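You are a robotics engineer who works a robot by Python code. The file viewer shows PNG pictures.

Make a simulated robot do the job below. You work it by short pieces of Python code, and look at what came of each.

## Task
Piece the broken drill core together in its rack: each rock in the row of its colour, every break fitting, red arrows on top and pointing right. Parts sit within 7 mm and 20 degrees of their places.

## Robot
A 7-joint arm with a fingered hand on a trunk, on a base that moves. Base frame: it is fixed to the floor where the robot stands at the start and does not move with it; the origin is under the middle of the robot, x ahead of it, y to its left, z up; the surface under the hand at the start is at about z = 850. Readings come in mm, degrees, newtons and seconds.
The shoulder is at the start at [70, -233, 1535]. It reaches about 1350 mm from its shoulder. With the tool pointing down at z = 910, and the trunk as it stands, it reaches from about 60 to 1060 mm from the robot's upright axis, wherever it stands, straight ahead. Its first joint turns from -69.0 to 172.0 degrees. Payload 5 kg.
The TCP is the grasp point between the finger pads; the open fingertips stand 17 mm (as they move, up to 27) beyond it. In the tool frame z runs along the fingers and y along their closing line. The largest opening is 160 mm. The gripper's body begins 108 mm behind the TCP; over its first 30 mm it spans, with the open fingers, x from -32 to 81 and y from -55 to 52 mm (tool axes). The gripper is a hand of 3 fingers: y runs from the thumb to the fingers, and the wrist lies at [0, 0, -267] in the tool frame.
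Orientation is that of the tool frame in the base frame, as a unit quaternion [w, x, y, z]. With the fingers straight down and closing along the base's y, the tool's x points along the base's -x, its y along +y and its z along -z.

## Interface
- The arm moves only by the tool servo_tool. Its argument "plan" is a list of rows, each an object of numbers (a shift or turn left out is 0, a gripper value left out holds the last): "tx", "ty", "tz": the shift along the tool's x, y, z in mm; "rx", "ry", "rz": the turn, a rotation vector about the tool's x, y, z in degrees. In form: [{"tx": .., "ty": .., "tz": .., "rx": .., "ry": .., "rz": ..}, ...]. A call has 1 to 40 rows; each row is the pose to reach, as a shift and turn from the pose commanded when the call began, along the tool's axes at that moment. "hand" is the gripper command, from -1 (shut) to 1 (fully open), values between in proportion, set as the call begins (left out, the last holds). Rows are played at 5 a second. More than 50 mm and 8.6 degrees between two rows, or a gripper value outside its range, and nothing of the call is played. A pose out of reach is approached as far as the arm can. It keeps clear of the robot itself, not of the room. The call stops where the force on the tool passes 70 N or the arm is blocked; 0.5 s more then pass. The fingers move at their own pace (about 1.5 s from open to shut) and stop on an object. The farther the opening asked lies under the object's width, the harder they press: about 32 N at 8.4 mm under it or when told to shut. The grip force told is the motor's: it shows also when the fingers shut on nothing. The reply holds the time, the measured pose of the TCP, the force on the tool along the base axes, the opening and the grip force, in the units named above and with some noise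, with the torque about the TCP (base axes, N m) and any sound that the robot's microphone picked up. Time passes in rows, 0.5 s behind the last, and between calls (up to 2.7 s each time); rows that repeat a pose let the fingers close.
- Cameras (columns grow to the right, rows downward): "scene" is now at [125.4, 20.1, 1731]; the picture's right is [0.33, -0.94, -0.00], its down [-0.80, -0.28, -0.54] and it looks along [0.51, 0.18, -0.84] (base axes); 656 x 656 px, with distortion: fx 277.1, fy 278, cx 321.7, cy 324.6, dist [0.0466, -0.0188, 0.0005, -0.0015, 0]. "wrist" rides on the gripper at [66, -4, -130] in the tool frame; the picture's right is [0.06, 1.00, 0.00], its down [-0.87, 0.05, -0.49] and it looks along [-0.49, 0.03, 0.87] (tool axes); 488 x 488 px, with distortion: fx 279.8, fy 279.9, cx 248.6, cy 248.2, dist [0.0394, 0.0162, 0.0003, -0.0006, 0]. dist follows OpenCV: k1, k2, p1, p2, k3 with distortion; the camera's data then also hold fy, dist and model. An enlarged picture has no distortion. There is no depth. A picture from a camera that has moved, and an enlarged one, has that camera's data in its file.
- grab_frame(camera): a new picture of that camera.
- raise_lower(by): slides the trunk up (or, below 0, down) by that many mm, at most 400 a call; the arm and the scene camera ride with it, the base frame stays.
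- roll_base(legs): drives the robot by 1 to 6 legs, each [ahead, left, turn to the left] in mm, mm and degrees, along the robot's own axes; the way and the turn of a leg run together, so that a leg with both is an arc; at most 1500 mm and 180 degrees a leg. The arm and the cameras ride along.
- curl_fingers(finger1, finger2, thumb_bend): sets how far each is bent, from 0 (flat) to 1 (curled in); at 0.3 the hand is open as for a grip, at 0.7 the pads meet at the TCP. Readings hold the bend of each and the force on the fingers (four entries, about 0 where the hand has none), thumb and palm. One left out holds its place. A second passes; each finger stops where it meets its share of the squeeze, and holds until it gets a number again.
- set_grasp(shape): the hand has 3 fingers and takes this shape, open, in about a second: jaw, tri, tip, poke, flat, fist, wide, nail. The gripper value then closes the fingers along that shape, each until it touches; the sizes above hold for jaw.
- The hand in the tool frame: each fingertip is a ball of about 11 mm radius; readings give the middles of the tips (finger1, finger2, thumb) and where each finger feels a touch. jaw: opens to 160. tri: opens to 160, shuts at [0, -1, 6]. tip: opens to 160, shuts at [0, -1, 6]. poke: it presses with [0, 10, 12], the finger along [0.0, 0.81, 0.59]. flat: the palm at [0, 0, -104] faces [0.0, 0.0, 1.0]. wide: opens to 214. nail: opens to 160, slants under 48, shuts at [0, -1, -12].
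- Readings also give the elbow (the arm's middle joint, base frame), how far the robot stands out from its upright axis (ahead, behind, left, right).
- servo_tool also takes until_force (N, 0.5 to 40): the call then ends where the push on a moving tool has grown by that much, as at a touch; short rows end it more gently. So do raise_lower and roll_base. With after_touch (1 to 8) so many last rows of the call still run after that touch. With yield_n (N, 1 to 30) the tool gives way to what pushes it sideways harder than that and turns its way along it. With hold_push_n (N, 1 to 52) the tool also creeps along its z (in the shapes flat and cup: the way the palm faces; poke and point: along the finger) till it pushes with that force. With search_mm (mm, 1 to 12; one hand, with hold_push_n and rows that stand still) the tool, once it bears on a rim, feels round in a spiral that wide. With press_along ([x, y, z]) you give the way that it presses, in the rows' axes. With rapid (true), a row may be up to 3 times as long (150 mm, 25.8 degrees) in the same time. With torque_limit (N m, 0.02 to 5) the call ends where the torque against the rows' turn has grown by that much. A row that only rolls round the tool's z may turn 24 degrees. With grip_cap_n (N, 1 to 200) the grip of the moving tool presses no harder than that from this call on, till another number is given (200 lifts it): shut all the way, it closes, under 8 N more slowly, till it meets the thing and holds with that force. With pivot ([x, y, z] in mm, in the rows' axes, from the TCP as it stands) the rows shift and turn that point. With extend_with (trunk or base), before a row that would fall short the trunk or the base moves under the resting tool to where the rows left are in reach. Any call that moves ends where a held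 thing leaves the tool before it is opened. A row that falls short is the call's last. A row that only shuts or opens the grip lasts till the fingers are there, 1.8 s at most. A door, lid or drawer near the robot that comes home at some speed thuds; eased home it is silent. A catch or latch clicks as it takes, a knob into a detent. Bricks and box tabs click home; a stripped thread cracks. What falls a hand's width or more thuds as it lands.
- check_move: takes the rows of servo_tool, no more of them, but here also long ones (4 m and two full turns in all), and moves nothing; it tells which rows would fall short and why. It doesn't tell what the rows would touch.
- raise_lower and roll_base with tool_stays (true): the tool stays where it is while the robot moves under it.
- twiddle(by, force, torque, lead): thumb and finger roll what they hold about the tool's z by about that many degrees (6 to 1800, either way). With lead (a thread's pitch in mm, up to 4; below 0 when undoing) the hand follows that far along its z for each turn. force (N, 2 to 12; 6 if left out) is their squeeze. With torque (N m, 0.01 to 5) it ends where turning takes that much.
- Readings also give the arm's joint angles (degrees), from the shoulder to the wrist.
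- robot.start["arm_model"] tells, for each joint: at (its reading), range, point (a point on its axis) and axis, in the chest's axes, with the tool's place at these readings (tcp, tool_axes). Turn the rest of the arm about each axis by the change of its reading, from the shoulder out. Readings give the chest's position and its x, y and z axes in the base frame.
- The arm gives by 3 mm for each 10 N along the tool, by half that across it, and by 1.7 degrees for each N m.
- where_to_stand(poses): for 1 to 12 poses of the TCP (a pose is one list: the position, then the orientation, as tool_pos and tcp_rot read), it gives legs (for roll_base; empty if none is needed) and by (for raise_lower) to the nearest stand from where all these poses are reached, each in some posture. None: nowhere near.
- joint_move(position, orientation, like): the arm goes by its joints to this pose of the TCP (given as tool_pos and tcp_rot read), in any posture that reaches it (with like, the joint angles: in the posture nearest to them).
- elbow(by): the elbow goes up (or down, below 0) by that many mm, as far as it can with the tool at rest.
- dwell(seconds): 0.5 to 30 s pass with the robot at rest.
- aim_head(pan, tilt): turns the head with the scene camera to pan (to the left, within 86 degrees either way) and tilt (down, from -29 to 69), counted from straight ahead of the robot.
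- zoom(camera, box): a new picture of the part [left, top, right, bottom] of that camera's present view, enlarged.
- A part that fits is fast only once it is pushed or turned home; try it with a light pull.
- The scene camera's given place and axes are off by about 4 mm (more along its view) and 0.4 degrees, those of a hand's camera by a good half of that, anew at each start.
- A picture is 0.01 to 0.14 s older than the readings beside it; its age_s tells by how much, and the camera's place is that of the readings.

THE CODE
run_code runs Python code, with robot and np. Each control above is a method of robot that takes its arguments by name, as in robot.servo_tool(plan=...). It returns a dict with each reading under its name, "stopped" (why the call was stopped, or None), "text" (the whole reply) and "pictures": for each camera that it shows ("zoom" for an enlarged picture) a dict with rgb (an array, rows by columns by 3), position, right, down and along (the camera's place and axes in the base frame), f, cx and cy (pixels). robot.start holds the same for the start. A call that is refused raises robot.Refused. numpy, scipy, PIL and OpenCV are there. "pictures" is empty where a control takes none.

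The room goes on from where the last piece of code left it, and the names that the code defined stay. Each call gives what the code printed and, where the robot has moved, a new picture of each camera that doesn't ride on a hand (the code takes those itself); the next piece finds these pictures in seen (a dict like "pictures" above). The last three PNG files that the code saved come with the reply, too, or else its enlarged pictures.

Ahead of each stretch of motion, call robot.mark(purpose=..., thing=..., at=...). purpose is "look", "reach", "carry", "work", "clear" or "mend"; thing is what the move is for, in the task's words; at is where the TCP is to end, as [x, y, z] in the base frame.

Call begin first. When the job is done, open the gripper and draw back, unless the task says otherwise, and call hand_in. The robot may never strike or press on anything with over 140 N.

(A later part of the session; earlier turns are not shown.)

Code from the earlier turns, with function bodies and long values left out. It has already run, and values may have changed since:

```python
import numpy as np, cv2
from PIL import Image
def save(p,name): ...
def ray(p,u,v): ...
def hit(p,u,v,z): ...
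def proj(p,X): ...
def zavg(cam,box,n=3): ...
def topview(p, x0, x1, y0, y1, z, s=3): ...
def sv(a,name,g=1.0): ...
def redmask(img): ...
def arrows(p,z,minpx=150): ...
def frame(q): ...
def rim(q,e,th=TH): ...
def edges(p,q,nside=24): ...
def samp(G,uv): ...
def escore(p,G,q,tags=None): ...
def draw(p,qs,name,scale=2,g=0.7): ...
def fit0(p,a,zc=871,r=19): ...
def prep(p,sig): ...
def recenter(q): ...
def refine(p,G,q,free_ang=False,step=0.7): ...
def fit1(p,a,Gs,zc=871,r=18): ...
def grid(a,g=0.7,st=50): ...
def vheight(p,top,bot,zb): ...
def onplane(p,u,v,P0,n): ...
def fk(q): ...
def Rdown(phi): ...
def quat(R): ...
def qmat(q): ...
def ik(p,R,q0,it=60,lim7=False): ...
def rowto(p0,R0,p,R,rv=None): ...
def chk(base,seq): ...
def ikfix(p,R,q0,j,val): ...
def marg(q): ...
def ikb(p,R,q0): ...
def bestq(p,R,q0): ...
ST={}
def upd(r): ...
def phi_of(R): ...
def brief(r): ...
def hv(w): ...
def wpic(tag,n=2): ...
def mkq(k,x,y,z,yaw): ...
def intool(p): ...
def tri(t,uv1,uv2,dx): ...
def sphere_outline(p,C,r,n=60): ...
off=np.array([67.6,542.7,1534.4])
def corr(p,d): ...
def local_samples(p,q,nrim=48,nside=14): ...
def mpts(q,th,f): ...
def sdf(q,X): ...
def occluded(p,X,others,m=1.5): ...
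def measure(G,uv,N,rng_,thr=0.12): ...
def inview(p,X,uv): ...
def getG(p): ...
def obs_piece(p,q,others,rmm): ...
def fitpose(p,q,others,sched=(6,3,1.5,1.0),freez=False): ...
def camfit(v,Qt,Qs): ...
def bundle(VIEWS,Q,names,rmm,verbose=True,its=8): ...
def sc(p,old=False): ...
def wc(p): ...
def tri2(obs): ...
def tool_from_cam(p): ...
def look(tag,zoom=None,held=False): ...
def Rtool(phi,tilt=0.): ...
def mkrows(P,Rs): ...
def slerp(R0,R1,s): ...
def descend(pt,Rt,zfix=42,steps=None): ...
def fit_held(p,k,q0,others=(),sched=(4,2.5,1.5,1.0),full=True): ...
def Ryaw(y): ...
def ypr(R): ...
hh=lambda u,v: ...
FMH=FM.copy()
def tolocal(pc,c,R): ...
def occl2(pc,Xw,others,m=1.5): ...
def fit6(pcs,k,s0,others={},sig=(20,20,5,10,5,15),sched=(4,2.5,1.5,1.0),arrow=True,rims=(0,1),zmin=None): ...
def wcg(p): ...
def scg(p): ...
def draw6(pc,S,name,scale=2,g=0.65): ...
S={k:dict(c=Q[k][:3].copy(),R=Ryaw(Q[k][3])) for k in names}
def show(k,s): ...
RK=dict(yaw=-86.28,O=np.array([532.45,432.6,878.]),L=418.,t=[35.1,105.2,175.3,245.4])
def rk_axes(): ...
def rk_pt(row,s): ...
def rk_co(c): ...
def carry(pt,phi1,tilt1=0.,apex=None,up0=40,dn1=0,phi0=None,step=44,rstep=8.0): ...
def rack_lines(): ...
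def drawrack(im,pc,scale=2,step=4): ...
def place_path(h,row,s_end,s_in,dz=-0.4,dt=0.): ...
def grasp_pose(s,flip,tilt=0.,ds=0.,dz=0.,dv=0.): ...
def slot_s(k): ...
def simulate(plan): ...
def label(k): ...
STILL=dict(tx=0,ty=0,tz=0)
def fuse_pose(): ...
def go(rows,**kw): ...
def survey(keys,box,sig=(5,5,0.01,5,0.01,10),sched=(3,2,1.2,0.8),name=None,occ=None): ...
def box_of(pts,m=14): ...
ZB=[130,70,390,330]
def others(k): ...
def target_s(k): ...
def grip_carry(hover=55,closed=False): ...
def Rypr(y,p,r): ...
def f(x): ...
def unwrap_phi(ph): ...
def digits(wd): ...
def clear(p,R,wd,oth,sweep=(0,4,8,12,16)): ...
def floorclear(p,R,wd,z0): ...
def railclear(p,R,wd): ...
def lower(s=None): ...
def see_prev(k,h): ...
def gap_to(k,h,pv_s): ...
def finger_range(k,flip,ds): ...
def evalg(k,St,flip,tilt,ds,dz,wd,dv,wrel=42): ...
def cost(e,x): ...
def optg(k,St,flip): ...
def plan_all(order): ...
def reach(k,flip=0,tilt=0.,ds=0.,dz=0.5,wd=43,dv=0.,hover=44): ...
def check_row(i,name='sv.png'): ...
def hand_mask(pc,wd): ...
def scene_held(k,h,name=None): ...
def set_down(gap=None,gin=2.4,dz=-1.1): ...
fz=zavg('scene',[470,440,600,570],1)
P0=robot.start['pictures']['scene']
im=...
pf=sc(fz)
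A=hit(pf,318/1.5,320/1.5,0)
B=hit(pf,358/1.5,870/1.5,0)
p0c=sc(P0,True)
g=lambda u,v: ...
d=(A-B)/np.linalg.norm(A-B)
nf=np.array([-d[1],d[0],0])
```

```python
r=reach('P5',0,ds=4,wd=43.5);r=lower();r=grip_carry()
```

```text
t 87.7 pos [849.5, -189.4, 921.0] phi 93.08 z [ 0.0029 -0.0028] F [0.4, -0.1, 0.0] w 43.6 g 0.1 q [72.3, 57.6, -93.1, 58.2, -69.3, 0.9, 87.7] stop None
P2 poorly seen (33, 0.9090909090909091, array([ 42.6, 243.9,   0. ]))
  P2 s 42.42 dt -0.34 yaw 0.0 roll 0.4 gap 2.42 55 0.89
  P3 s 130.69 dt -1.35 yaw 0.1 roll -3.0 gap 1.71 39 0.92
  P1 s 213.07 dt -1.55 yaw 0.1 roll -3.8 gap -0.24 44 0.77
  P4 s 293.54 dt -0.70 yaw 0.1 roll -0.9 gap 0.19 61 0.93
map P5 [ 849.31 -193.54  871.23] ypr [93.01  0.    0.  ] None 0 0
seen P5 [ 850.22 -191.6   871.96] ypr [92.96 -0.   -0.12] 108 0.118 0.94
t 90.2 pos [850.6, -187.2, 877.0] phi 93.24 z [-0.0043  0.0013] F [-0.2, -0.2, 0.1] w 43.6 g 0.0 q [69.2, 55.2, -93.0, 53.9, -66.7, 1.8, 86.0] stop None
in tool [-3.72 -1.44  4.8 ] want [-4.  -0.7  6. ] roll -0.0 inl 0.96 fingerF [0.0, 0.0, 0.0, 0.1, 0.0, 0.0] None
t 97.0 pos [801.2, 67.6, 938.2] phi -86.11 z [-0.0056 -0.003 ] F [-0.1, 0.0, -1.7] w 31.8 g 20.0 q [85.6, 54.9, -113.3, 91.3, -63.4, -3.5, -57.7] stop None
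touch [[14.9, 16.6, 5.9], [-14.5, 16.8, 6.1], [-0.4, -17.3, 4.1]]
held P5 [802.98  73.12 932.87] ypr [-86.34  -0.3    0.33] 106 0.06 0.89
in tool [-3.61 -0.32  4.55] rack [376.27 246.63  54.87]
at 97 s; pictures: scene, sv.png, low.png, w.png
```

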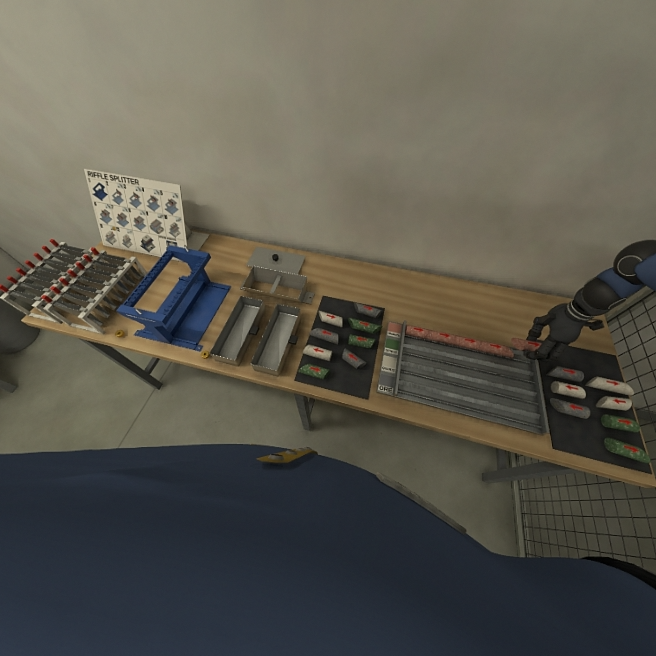

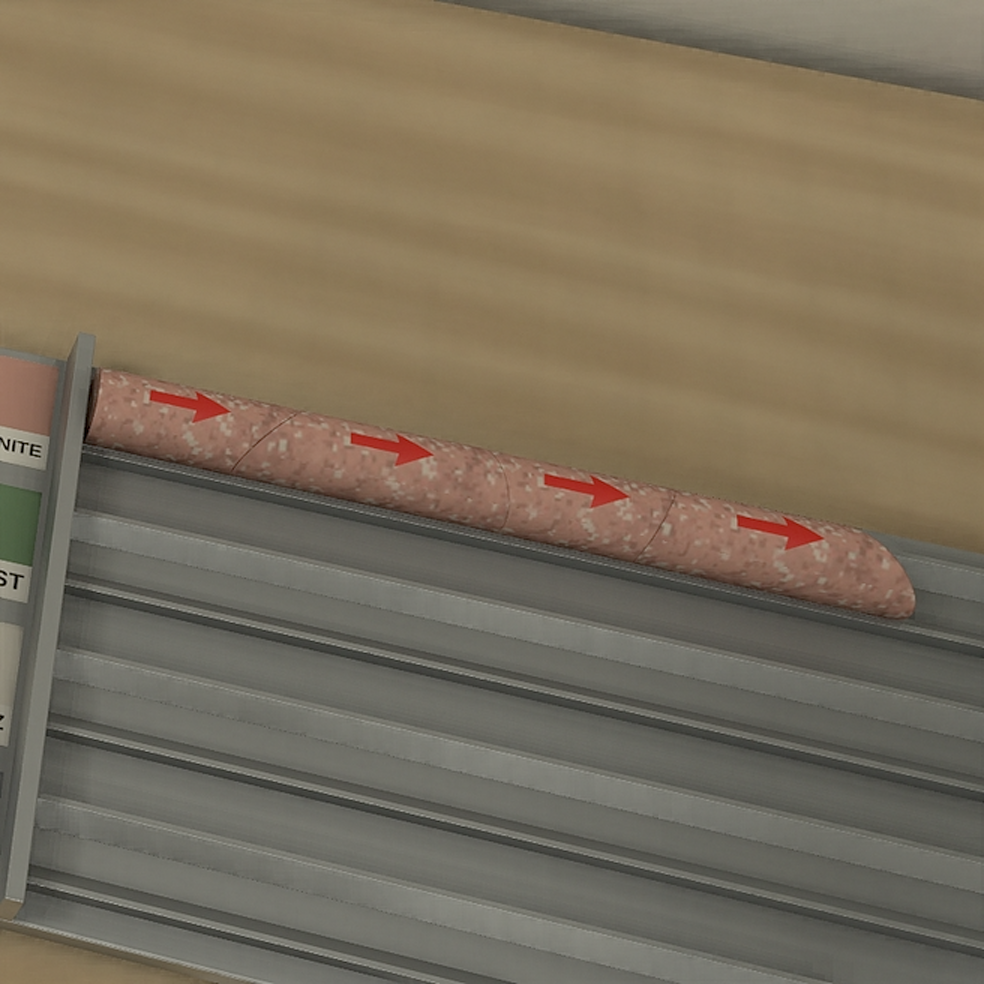

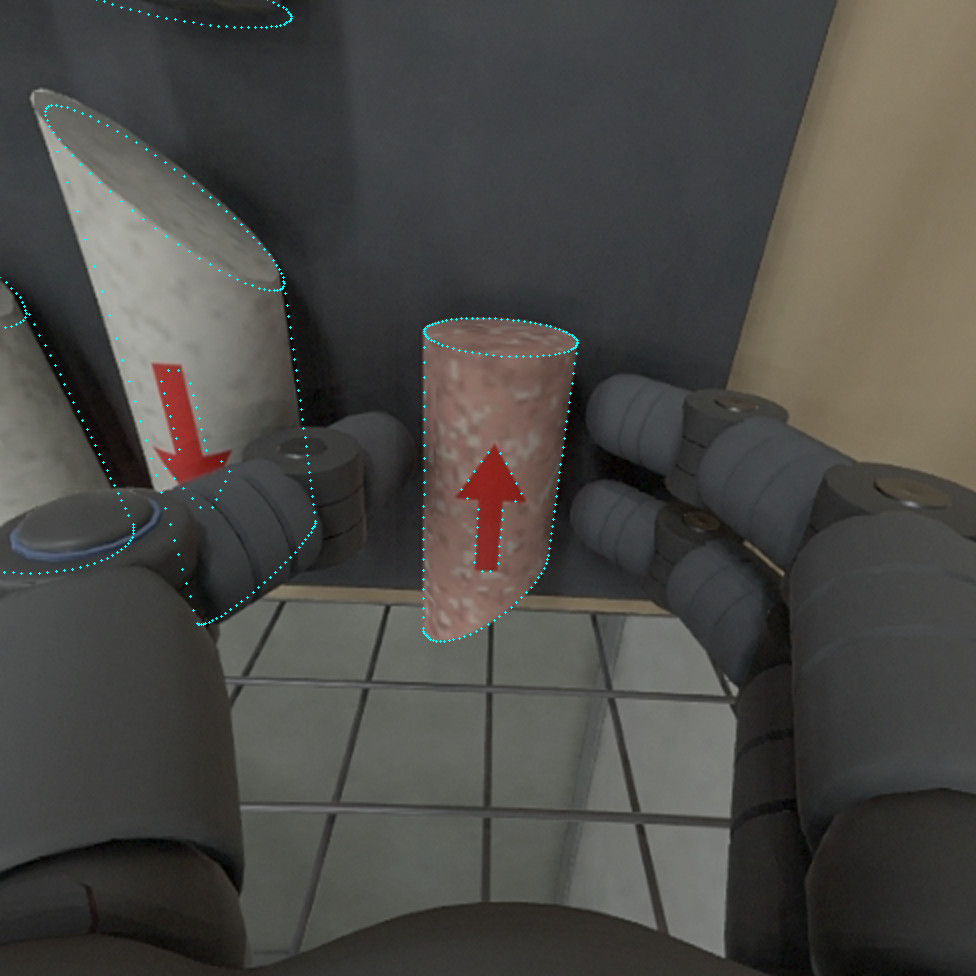

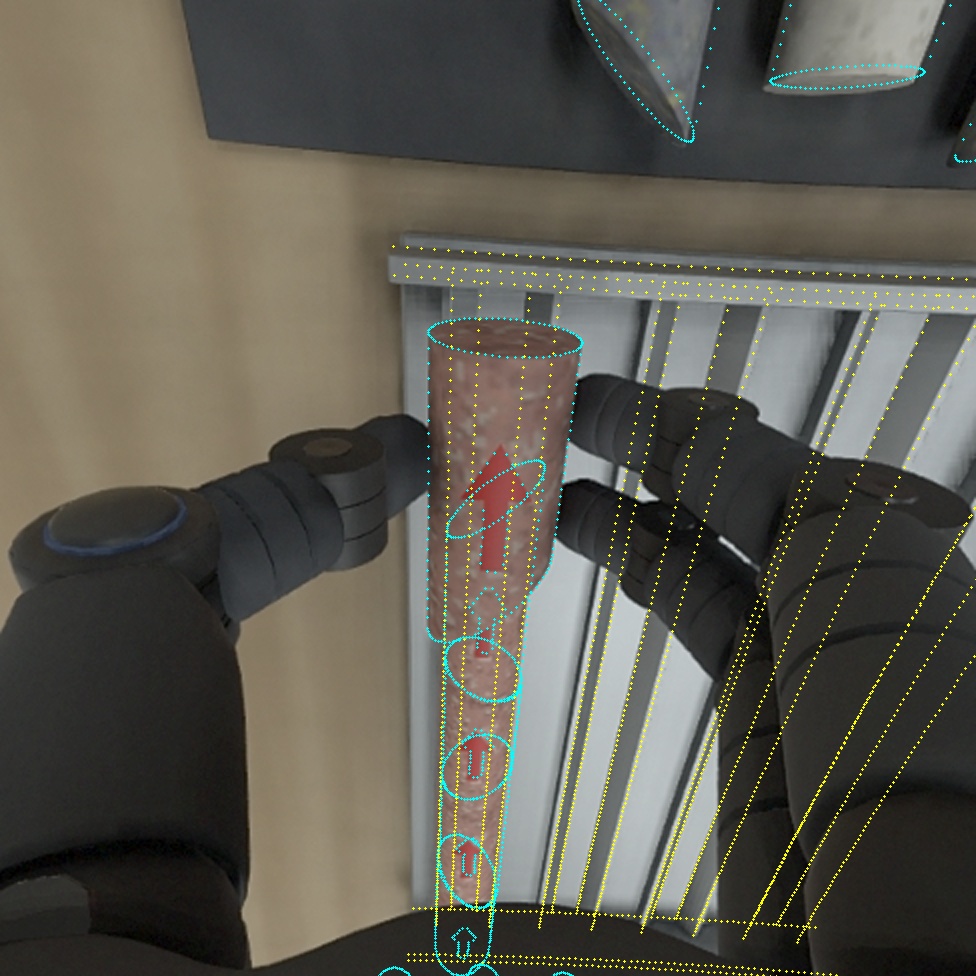

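```python
def wall_s(side,i,pics=None):
    """s of an end wall's inner face as the present wrist picture shows it"""
    pc=dict(wcg(ST['w']));pc['mask']=FMH;es,et=rk_axes();s0=RK['L'] if side else 0;so=8 if side else -8;best=[]
    ts=np.arange(max(3,RK['t'][i]-60),min(277,RK['t'][i]+60),2.)
    ds=np.arange(-4.5,4.6,0.1);sc_=[]
    X0=np.array([RK['O']*[1,1,0]+et*t+es*(s0+o_)+[0,0,885] for o_ in(0,so) for t in ts]);uv=proj(pc,X0);k=inview(pc,X0,uv)&~occl2(pc,X0,{ST['G']['k']:ST['h']},4)
    if k.sum()<12: return None
    X0=X0[k];N=proj(pc,X0+et)-proj(pc,X0);N=np.stack([-N[:,1],N[:,0]],1);N/=np.linalg.norm(N,axis=1)[:,None]
    for d in ds:
        uv=proj(pc,X0+es*d);sc_.append(np.linalg.norm(samp(pc['G'][0],uv)*N[:,:1]+samp(pc['G'][1],uv)*N[:,1:],axis=1).mean())
    return s0+ds[np.argmax(sc_)],int(k.sum()),round(float(np.max(sc_)/np.median(sc_)),1)
ws_=wall_s(1,3);print(ws_,'gap to wall',ws_[0]-rk_co(ST['h']['c'])[0]-37.5)
hs,pv=scene_held('P5',ST['h'],'sv.png');print(rk_co(hs['c']).round(2),hs['n'],hs['inl'],rk_co(pv['c']).round(2),'gap prev',gap_to('P5',hs,pv))
```

```text
(415.8, 92, 2.9) gap to wall 2.0296033335187076
[377.83 245.06  54.79] 47 0.851063829787234 [293.69 244.5    0.  ] gap prev 2.143563283279864
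at 97 s; pictures: sv.png
```

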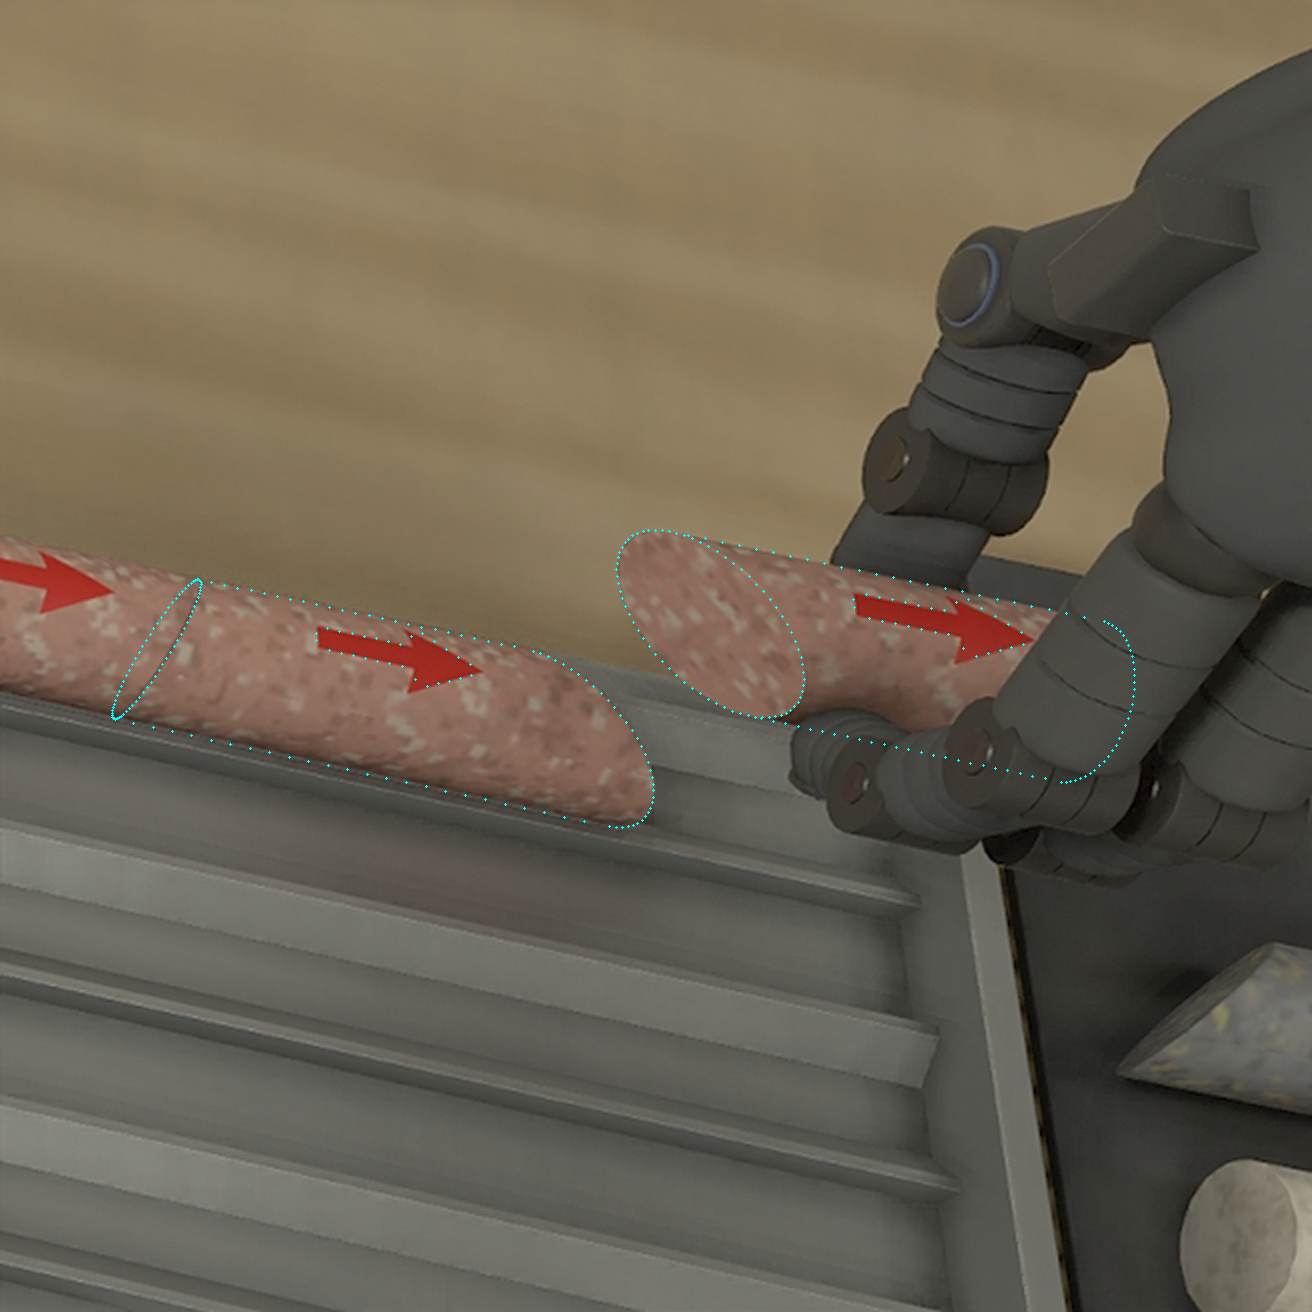

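```python
_go=go
def go(rows,**kw):
    if ST.get('guard'):
        r=upd(robot.servo_tool(plan=rows,until_force=ST['guard'],**kw));brief(r);ST['guard']=None;return r
    return _go(rows,**kw)
def set_last():
    k=ST['G']['k'];i,j,_=slot_s(k);ws_=wall_s(1,i);hs,pv=scene_held(k,ST['h'])
    if ws_ is not None and ws_[2]>1.8:
        L=ws_[0]-rk_co(ST['h']['c'])[0]+rk_co(hs['c'])[0];print('wall',ws_,'-> scene frame',round(L,2));RK['L']=0.5*np.clip(L,416.5,419)+0.5*417.6
    else: print('wall not seen',ws_);RK['L']=417.6
    ST['guard']=7
    try: return set_down()
    finally: RK['L']=417.6;ST['guard']=None
RK['L']=417.6
r=set_last()
```

```text
wall (415.8, 92, 2.9) -> scene frame 417.33
held: wrist [376.27 246.63  55.42] scene [377.53 244.69  55.31] 47 0.83 ('prev', array([293.69, 244.5 ,   0.  ]), 59, 0.9)
slack 3.98
t 100.0 pos [800.8, 70.0, 883.1] phi -86.35 z [-0.0073  0.0068] F [0.7, -2.5, 4.1] w 31.6 g 20.8 q [81.1, 53.1, -113.3, 87.4, -59.4, -3.9, -59.5] stop None
set P5 [802.68  72.74 879.14] ypr [-86.42   0.3    0.09] 106 0.059 0.95
rack wrist [376.63 246.31   1.14] scene [377.26 245.32   0.24] 35 aim s 375.79 ('prev', array([293.94, 244.47,   0.  ])) in tool [-3.58 -0.41  4.23] tilt -0.3 [9.3, 9.2, 0.0, 0.1, 19.0, 0.0]
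at 100 s; pictures: scene, sv.png, set.png
```

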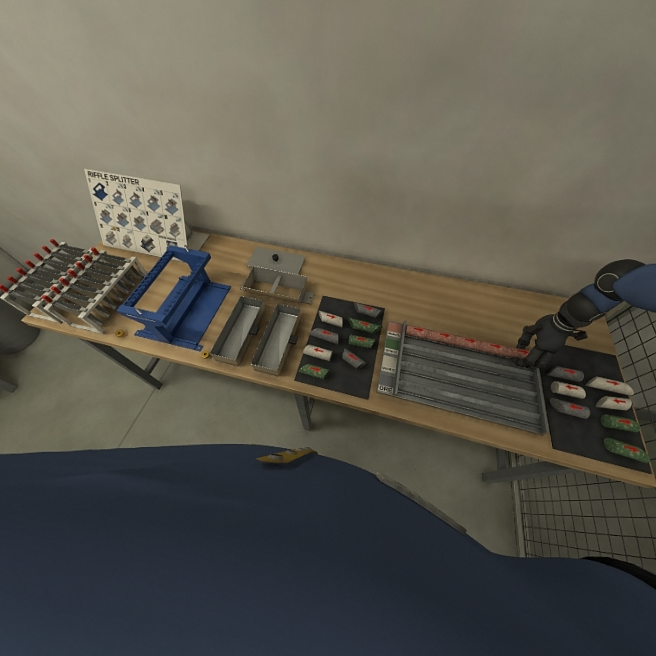

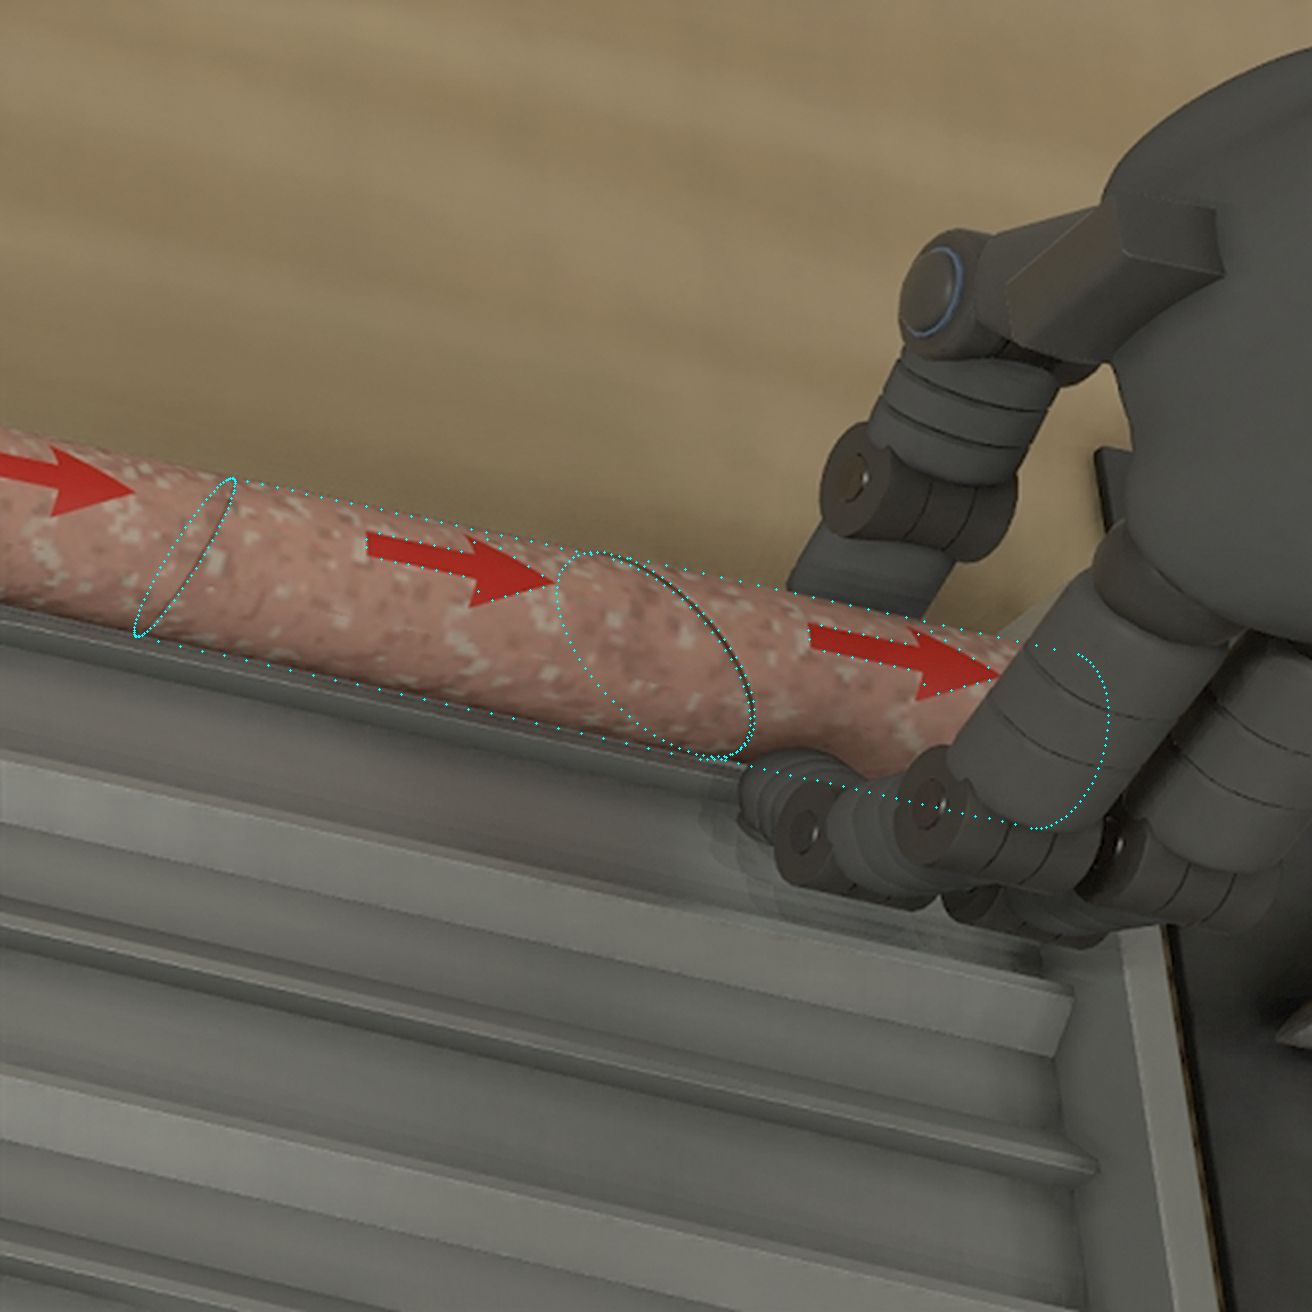

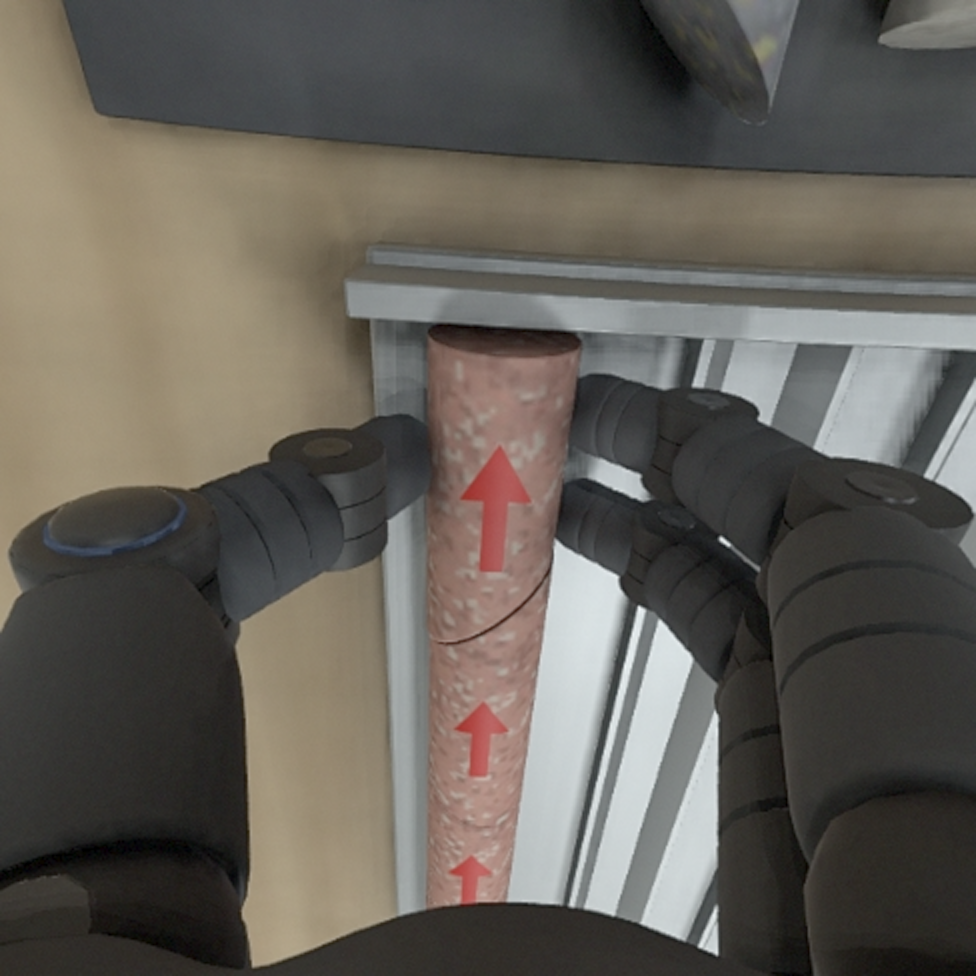

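```python
def press_home(d):
    es,et=rk_axes();k=ST['G']['k'];p0=ST['p'];robot.mark(purpose='work',thing=label(k),at=(p0-es*d).round(1).tolist())
    r=go(mkrows([p0-es*d*0.6+[0,0,1.2],p0-es*d+[0,0,1.2],p0-es*d+[0,0,0.3]],[ST['R']]*3))
    Hc=ST['R'].T@(ST['h']['c']-ST['p']);w=look(k+'home',zoom=ZB,held=True)
    h0=dict(c=S[k]['c']-es*d,R=Ryaw(RK['yaw']));hs,pv=scene_held(k,h0);print('scene',rk_co(hs['c']).round(2),None if pv is None else (rk_co(pv['c']).round(2),round(gap_to(k,hs,pv),2)))
    S[k]=dict(c=hs['c']*[1,1,0]+[0,0,878],R=Ryaw(RK['yaw']));sv(cv2.resize(w['rgb'],None,fx=2,fy=2,interpolation=cv2.INTER_CUBIC),'set.png',0.65)
press_home(0.8)
St={k:dict(v) for k,v in S.items()}
for x in[(3,12,2.5,41,1.0),(4,12,2.5,41,1.2),(4,14,3,41,1),(5,10,3,41,1.2),(3,14,3.5,41,1)]: print('G4',x,evalg('G4',St,0,*x))
```

```text
t 100.7 pos [800.6, 70.3, 883.1] phi -86.35 z [-0.0073  0.0068] F [0.7, -1.8, 2.2] w 31.6 g 20.1 q [81.1, 53.1, -113.3, 87.5, -59.5, -3.9, -59.5] stop None
scene [376.21 245.24  -0.07] (array([293.84, 244.54,   0.  ]), 0.36)
G4 (3, 12, 2.5, 41, 1.0) {'own': (3.4, 1.7), 'nb': (0.6, 0.6), 'fl': 2.9, 'nb2': (71.5, 6.1), 'rl': (2.6, 5.0, 3.7), 'end': 14.6}
G4 (4, 12, 2.5, 41, 1.2) {'own': (3.6, 1.6), 'nb': (-0.3, 1.1), 'fl': 2.3, 'nb2': (71.5, 6.5), 'rl': (2.2, 5.4, 3.2), 'end': 14.6}
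G4 (4, 14, 3, 41, 1) {'own': (3.4, 1.8), 'nb': (0.5, 1.2), 'fl': 2.8, 'nb2': (71.5, 6.7), 'rl': (2.6, 5.8, 3.7), 'end': 12.6}
G4 (5, 10, 3, 41, 1.2) {'own': (3.5, 1.7), 'nb': (-1.0, 1.5), 'fl': 2.3, 'nb2': (71.4, 7.0), 'rl': (2.2, 6.2, 3.3), 'end': 16.6}
G4 (3, 14, 3.5, 41, 1) {'own': (3.4, 1.9), 'nb': (1.5, 1.1), 'fl': 3.9, 'nb2': (71.5, 6.5), 'rl': (3.4, 5.8, 4.7), 'end': 12.6}
at 101 s; pictures: scene, set.png
```

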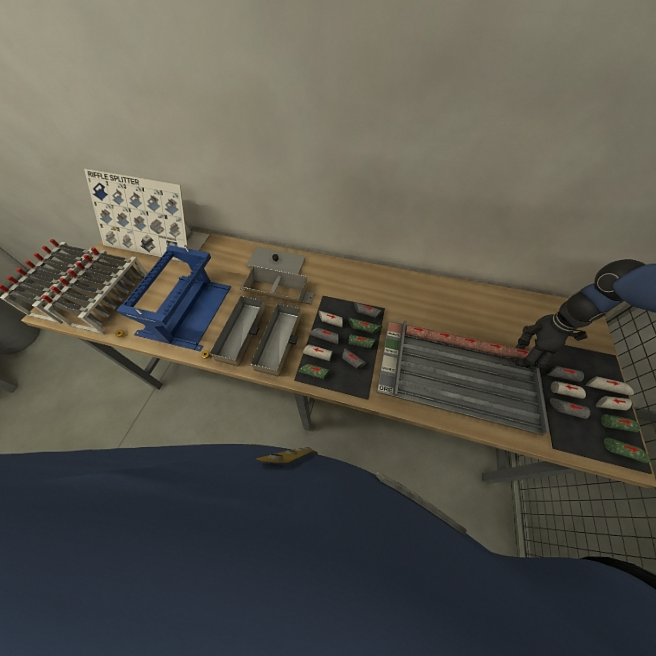

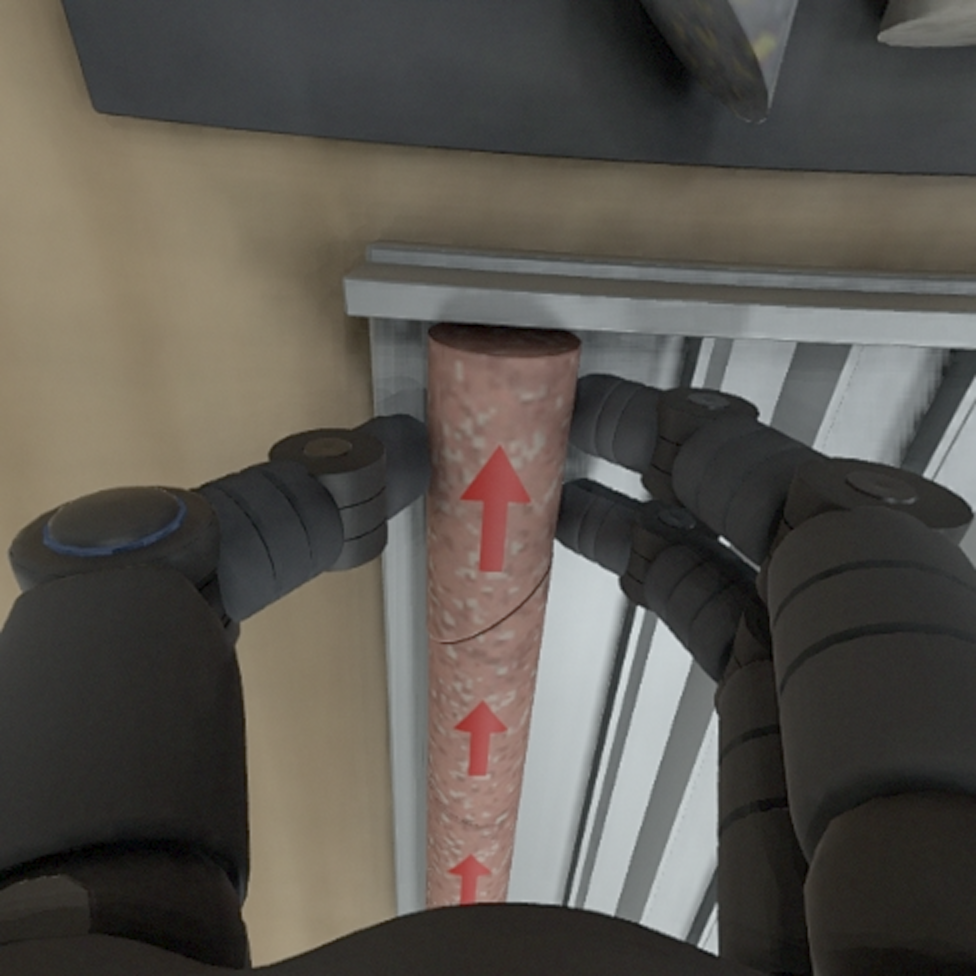

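```python
r=reach('G4',0,tilt=3,ds=13,dz=3.2,wd=41.8,dv=0.8);print(r['elbow'],r['stands out'],r['fingertips'])
def local_map(keys):
    out={}
    for k in keys:
        s=fit6([wcg(ST['w']),wcg(ST['wz'])],k,S[k],others(k),sig=(3,3,0.5,2,0.01,3),sched=(3,2,1.2,0.8),zmin=-9)
        if s is not None: out[k]=s;print(k,(s['c']-S[k]['c']).round(2),(ypr(s['R'])-ypr(S[k]['R'])).round(1),s['n'],round(s['inl'],2))
    return out
lm=local_map(['G4','G5','W5'])
G_=ST['G'];print(evalg('G4',{**S,**lm},0,G_['tilt'],G_['ds'],G_['dz'],r['width'],G_['dv']))
```

```text
t 105.2 pos [659.6, -207.4, 923.6] phi -81.57 z [0.0492 0.005 ] F [-0.5, -0.8, -0.3] w 41.2 g 0.0 q [86.6, 78.2, -117.9, 89.0, -55.8, -0.9, -87.8] stop None
P2 poorly seen (35, 0.8, array([ 42.5, 244.6,  -0. ]))
  P2 s 42.42 dt -0.34 yaw 0.0 roll 0.4 gap 2.42 55 0.89
  P3 s 130.71 dt -1.39 yaw 0.0 roll -3.2 gap 1.71 38 0.82
  P1 s 213.76 dt -1.28 yaw 0.5 roll -3.1 gap 0.48 39 0.87
  P4 s 294.01 dt -0.81 yaw 0.1 roll -1.3 gap 0.20 38 0.95
  P5 s 377.26 dt -0.34 yaw 0.5 roll -0.5 gap 0.83 55 0.91
[276.0, -231.9, 1513.8] [683.0, 280.0, 280.0, 861.0] [[15.2, 31.6, 6.2], [-14.8, 30.8, 6.0], [0.0, -31.8, 5.2]]
G4 [-1.05  0.91 -0.66] [-0.1  0.   0.2] 213 0.94
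G5 [-0.69  0.67 -0.01] [ 0.3 -0.   0.2] 19 0.89
W5 [-1.13  0.85 -0.07] [-0.1 -0.  -0.8] 97 0.95
{'own': (3.3, 2.1), 'nb': (0.6, 0.3), 'fl': 2.9, 'nb2': (71.6, 6.4), 'rl': (3.2, 5.6, 4.4), 'end': 13.6}
at 105 s; pictures: scene, w.png, sv.png
```

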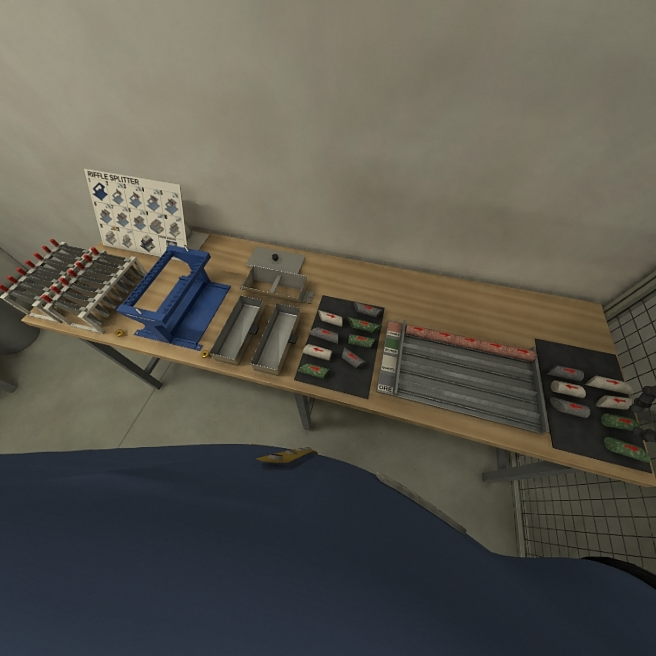

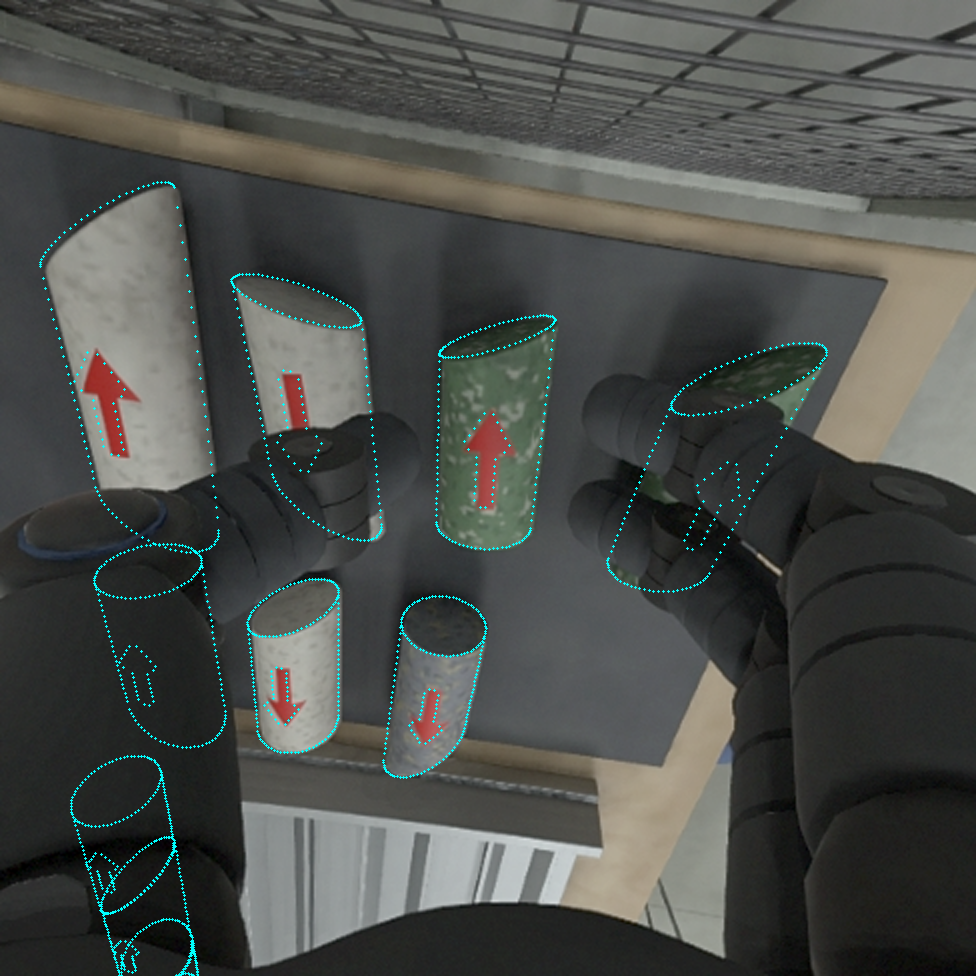

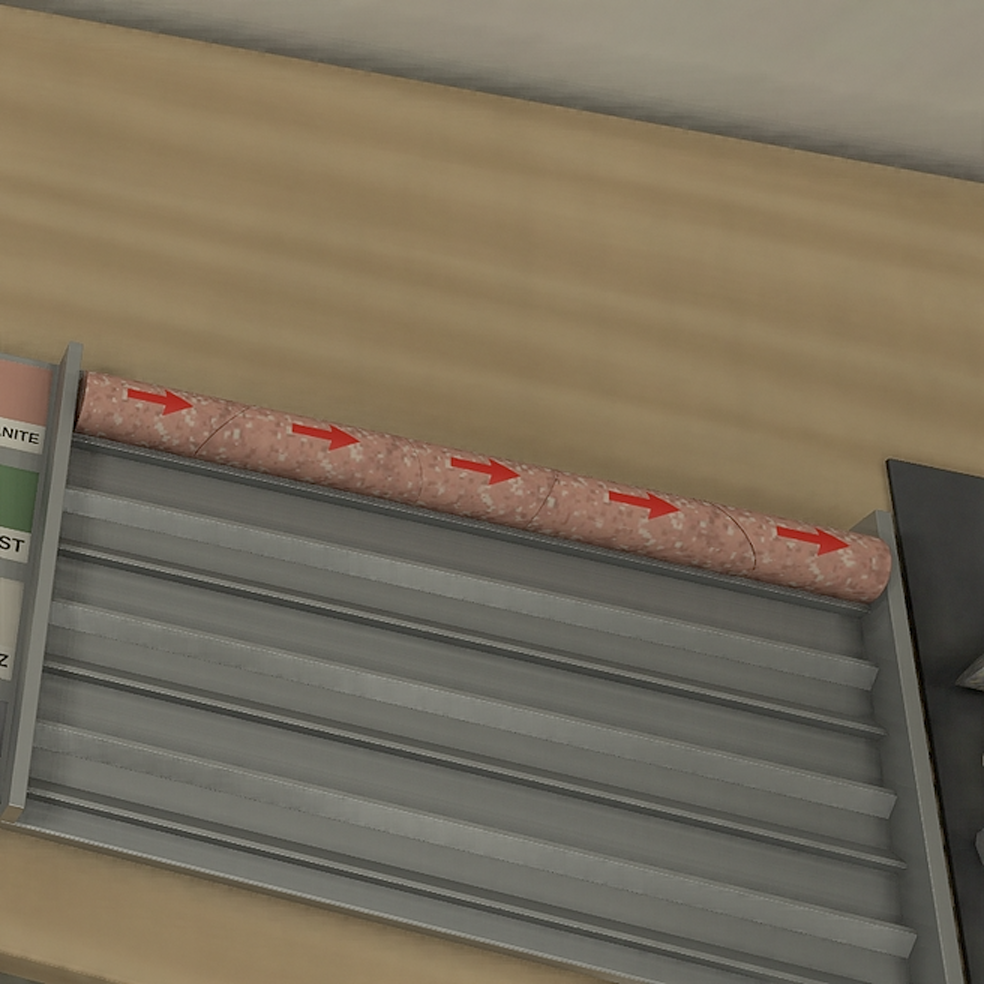

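```python
ST['G']['dz']=3.5;r=lower();lm=local_map(['G5','W5'])
```

```text
map G4 [ 660.92 -193.58  871.23] ypr [-81.7   0.    0. ] None 0 0
seen G4 [ 659.83 -192.68  870.65] ypr [-81.82   0.     0.34] 109 0.093 0.98
t 107.5 pos [662.5, -205.8, 879.5] phi -81.88 z [0.0502 0.0121] F [0.0, 0.3, 0.0] w 41.2 g 0.2 q [82.0, 75.7, -118.3, 85.8, -51.0, 0.2, -87.6] stop None
in tool [-13.59  -1.41   9.09] want [-13.    -1.32   9.  ] roll 0.7 inl 0.87 fingerF [0.1, 0.0, 0.1, 0.1, 0.0, 0.0] None
G5 [0.62 0.41 0.18] [-1.4 -0.   1. ] 24 0.88
W5 [1.31 0.45 0.5 ] [-0.  -0.  -0.5] 87 0.91
at 108 s; pictures: scene, low.png
```

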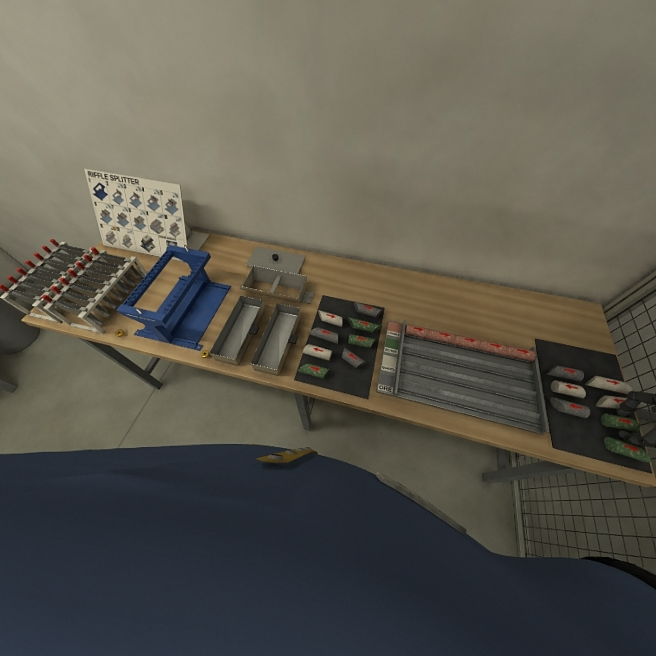

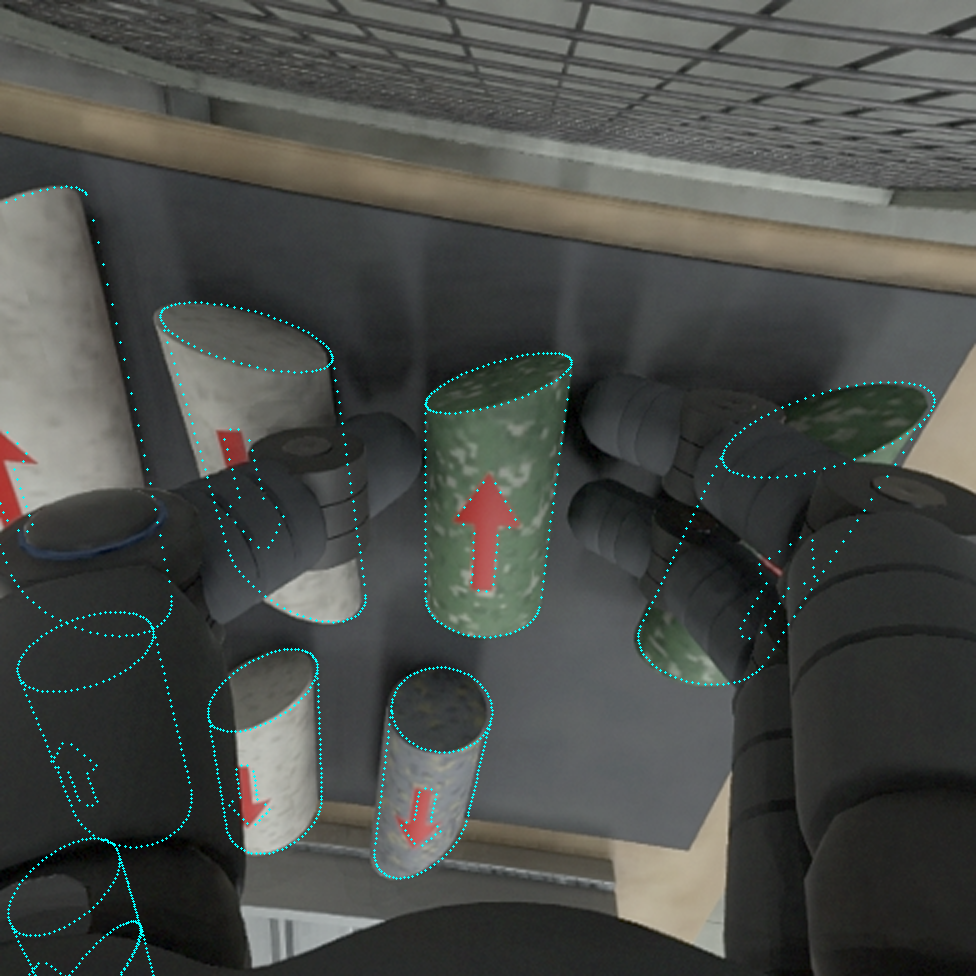

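```python
def close_check():
    k=ST['G']['k'];r=go([STILL],hand=hv(24));print(r.get('touch'),r['finger forces'],r['fingertips'])
    w=look(k+'grip',zoom=ZB,held=True);z=dict(wcg(ST['wz']));z['mask']=None
    h=fit6([z],k,ST['low'],{},sig=(3,3,1,3,2,10));show('gripped',h);t=ST['R'].T@(h['c']-ST['p']);print('in tool',t.round(2));ST['low']=h
    assert 29<r['width']<35 and h['inl']>0.75 and abs(ypr(h['R'])[2])<7 and all(x is not None for x in r['touch'])
close_check();r=grip_carry(closed=True)
```

```text
t 108.5 pos [662.9, -205.8, 879.6] phi -81.88 z [0.0502 0.0121] F [0.3, 0.4, -0.9] w 30.9 g 20.1 q [82.0, 75.7, -118.3, 85.8, -50.9, 0.2, -87.6] stop None
[[14.9, 18.7, 5.1], [-15.3, 18.8, 6.0], [0.5, -16.2, 4.8]] [7.0, 7.5, 0.0, 0.1, 15.0, 0.1] [[14.7, 25.9, 5.6], [-15.7, 26.7, 6.1], [0.2, -25.9, 3.6]]
gripped [ 661.25 -192.85  871.42] ypr [-82.31  -0.37   2.4 ] 103 0.107 0.91
in tool [-13.26   0.06   8.58]
t 112.7 pos [706.1, 393.9, 941.3] phi -86.11 z [ 0.0538 -0.001 ] F [-0.3, 1.0, -2.0] w 30.6 g 20.3 q [82.2, 35.7, -110.6, 111.1, -67.6, -18.2, -20.5] stop None
touch [[14.9, 18.0, 6.3], [-15.5, 17.9, 6.4], [0.6, -17.8, 5.7]]
held G4 [706.54 407.7  929.66] ypr [-86.24  -1.1    2.76] 102 0.099 0.89
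in tool [-13.15   0.17   8.69] rack [ 36.14 172.11  51.66]
at 113 s; pictures: scene, w.png
```

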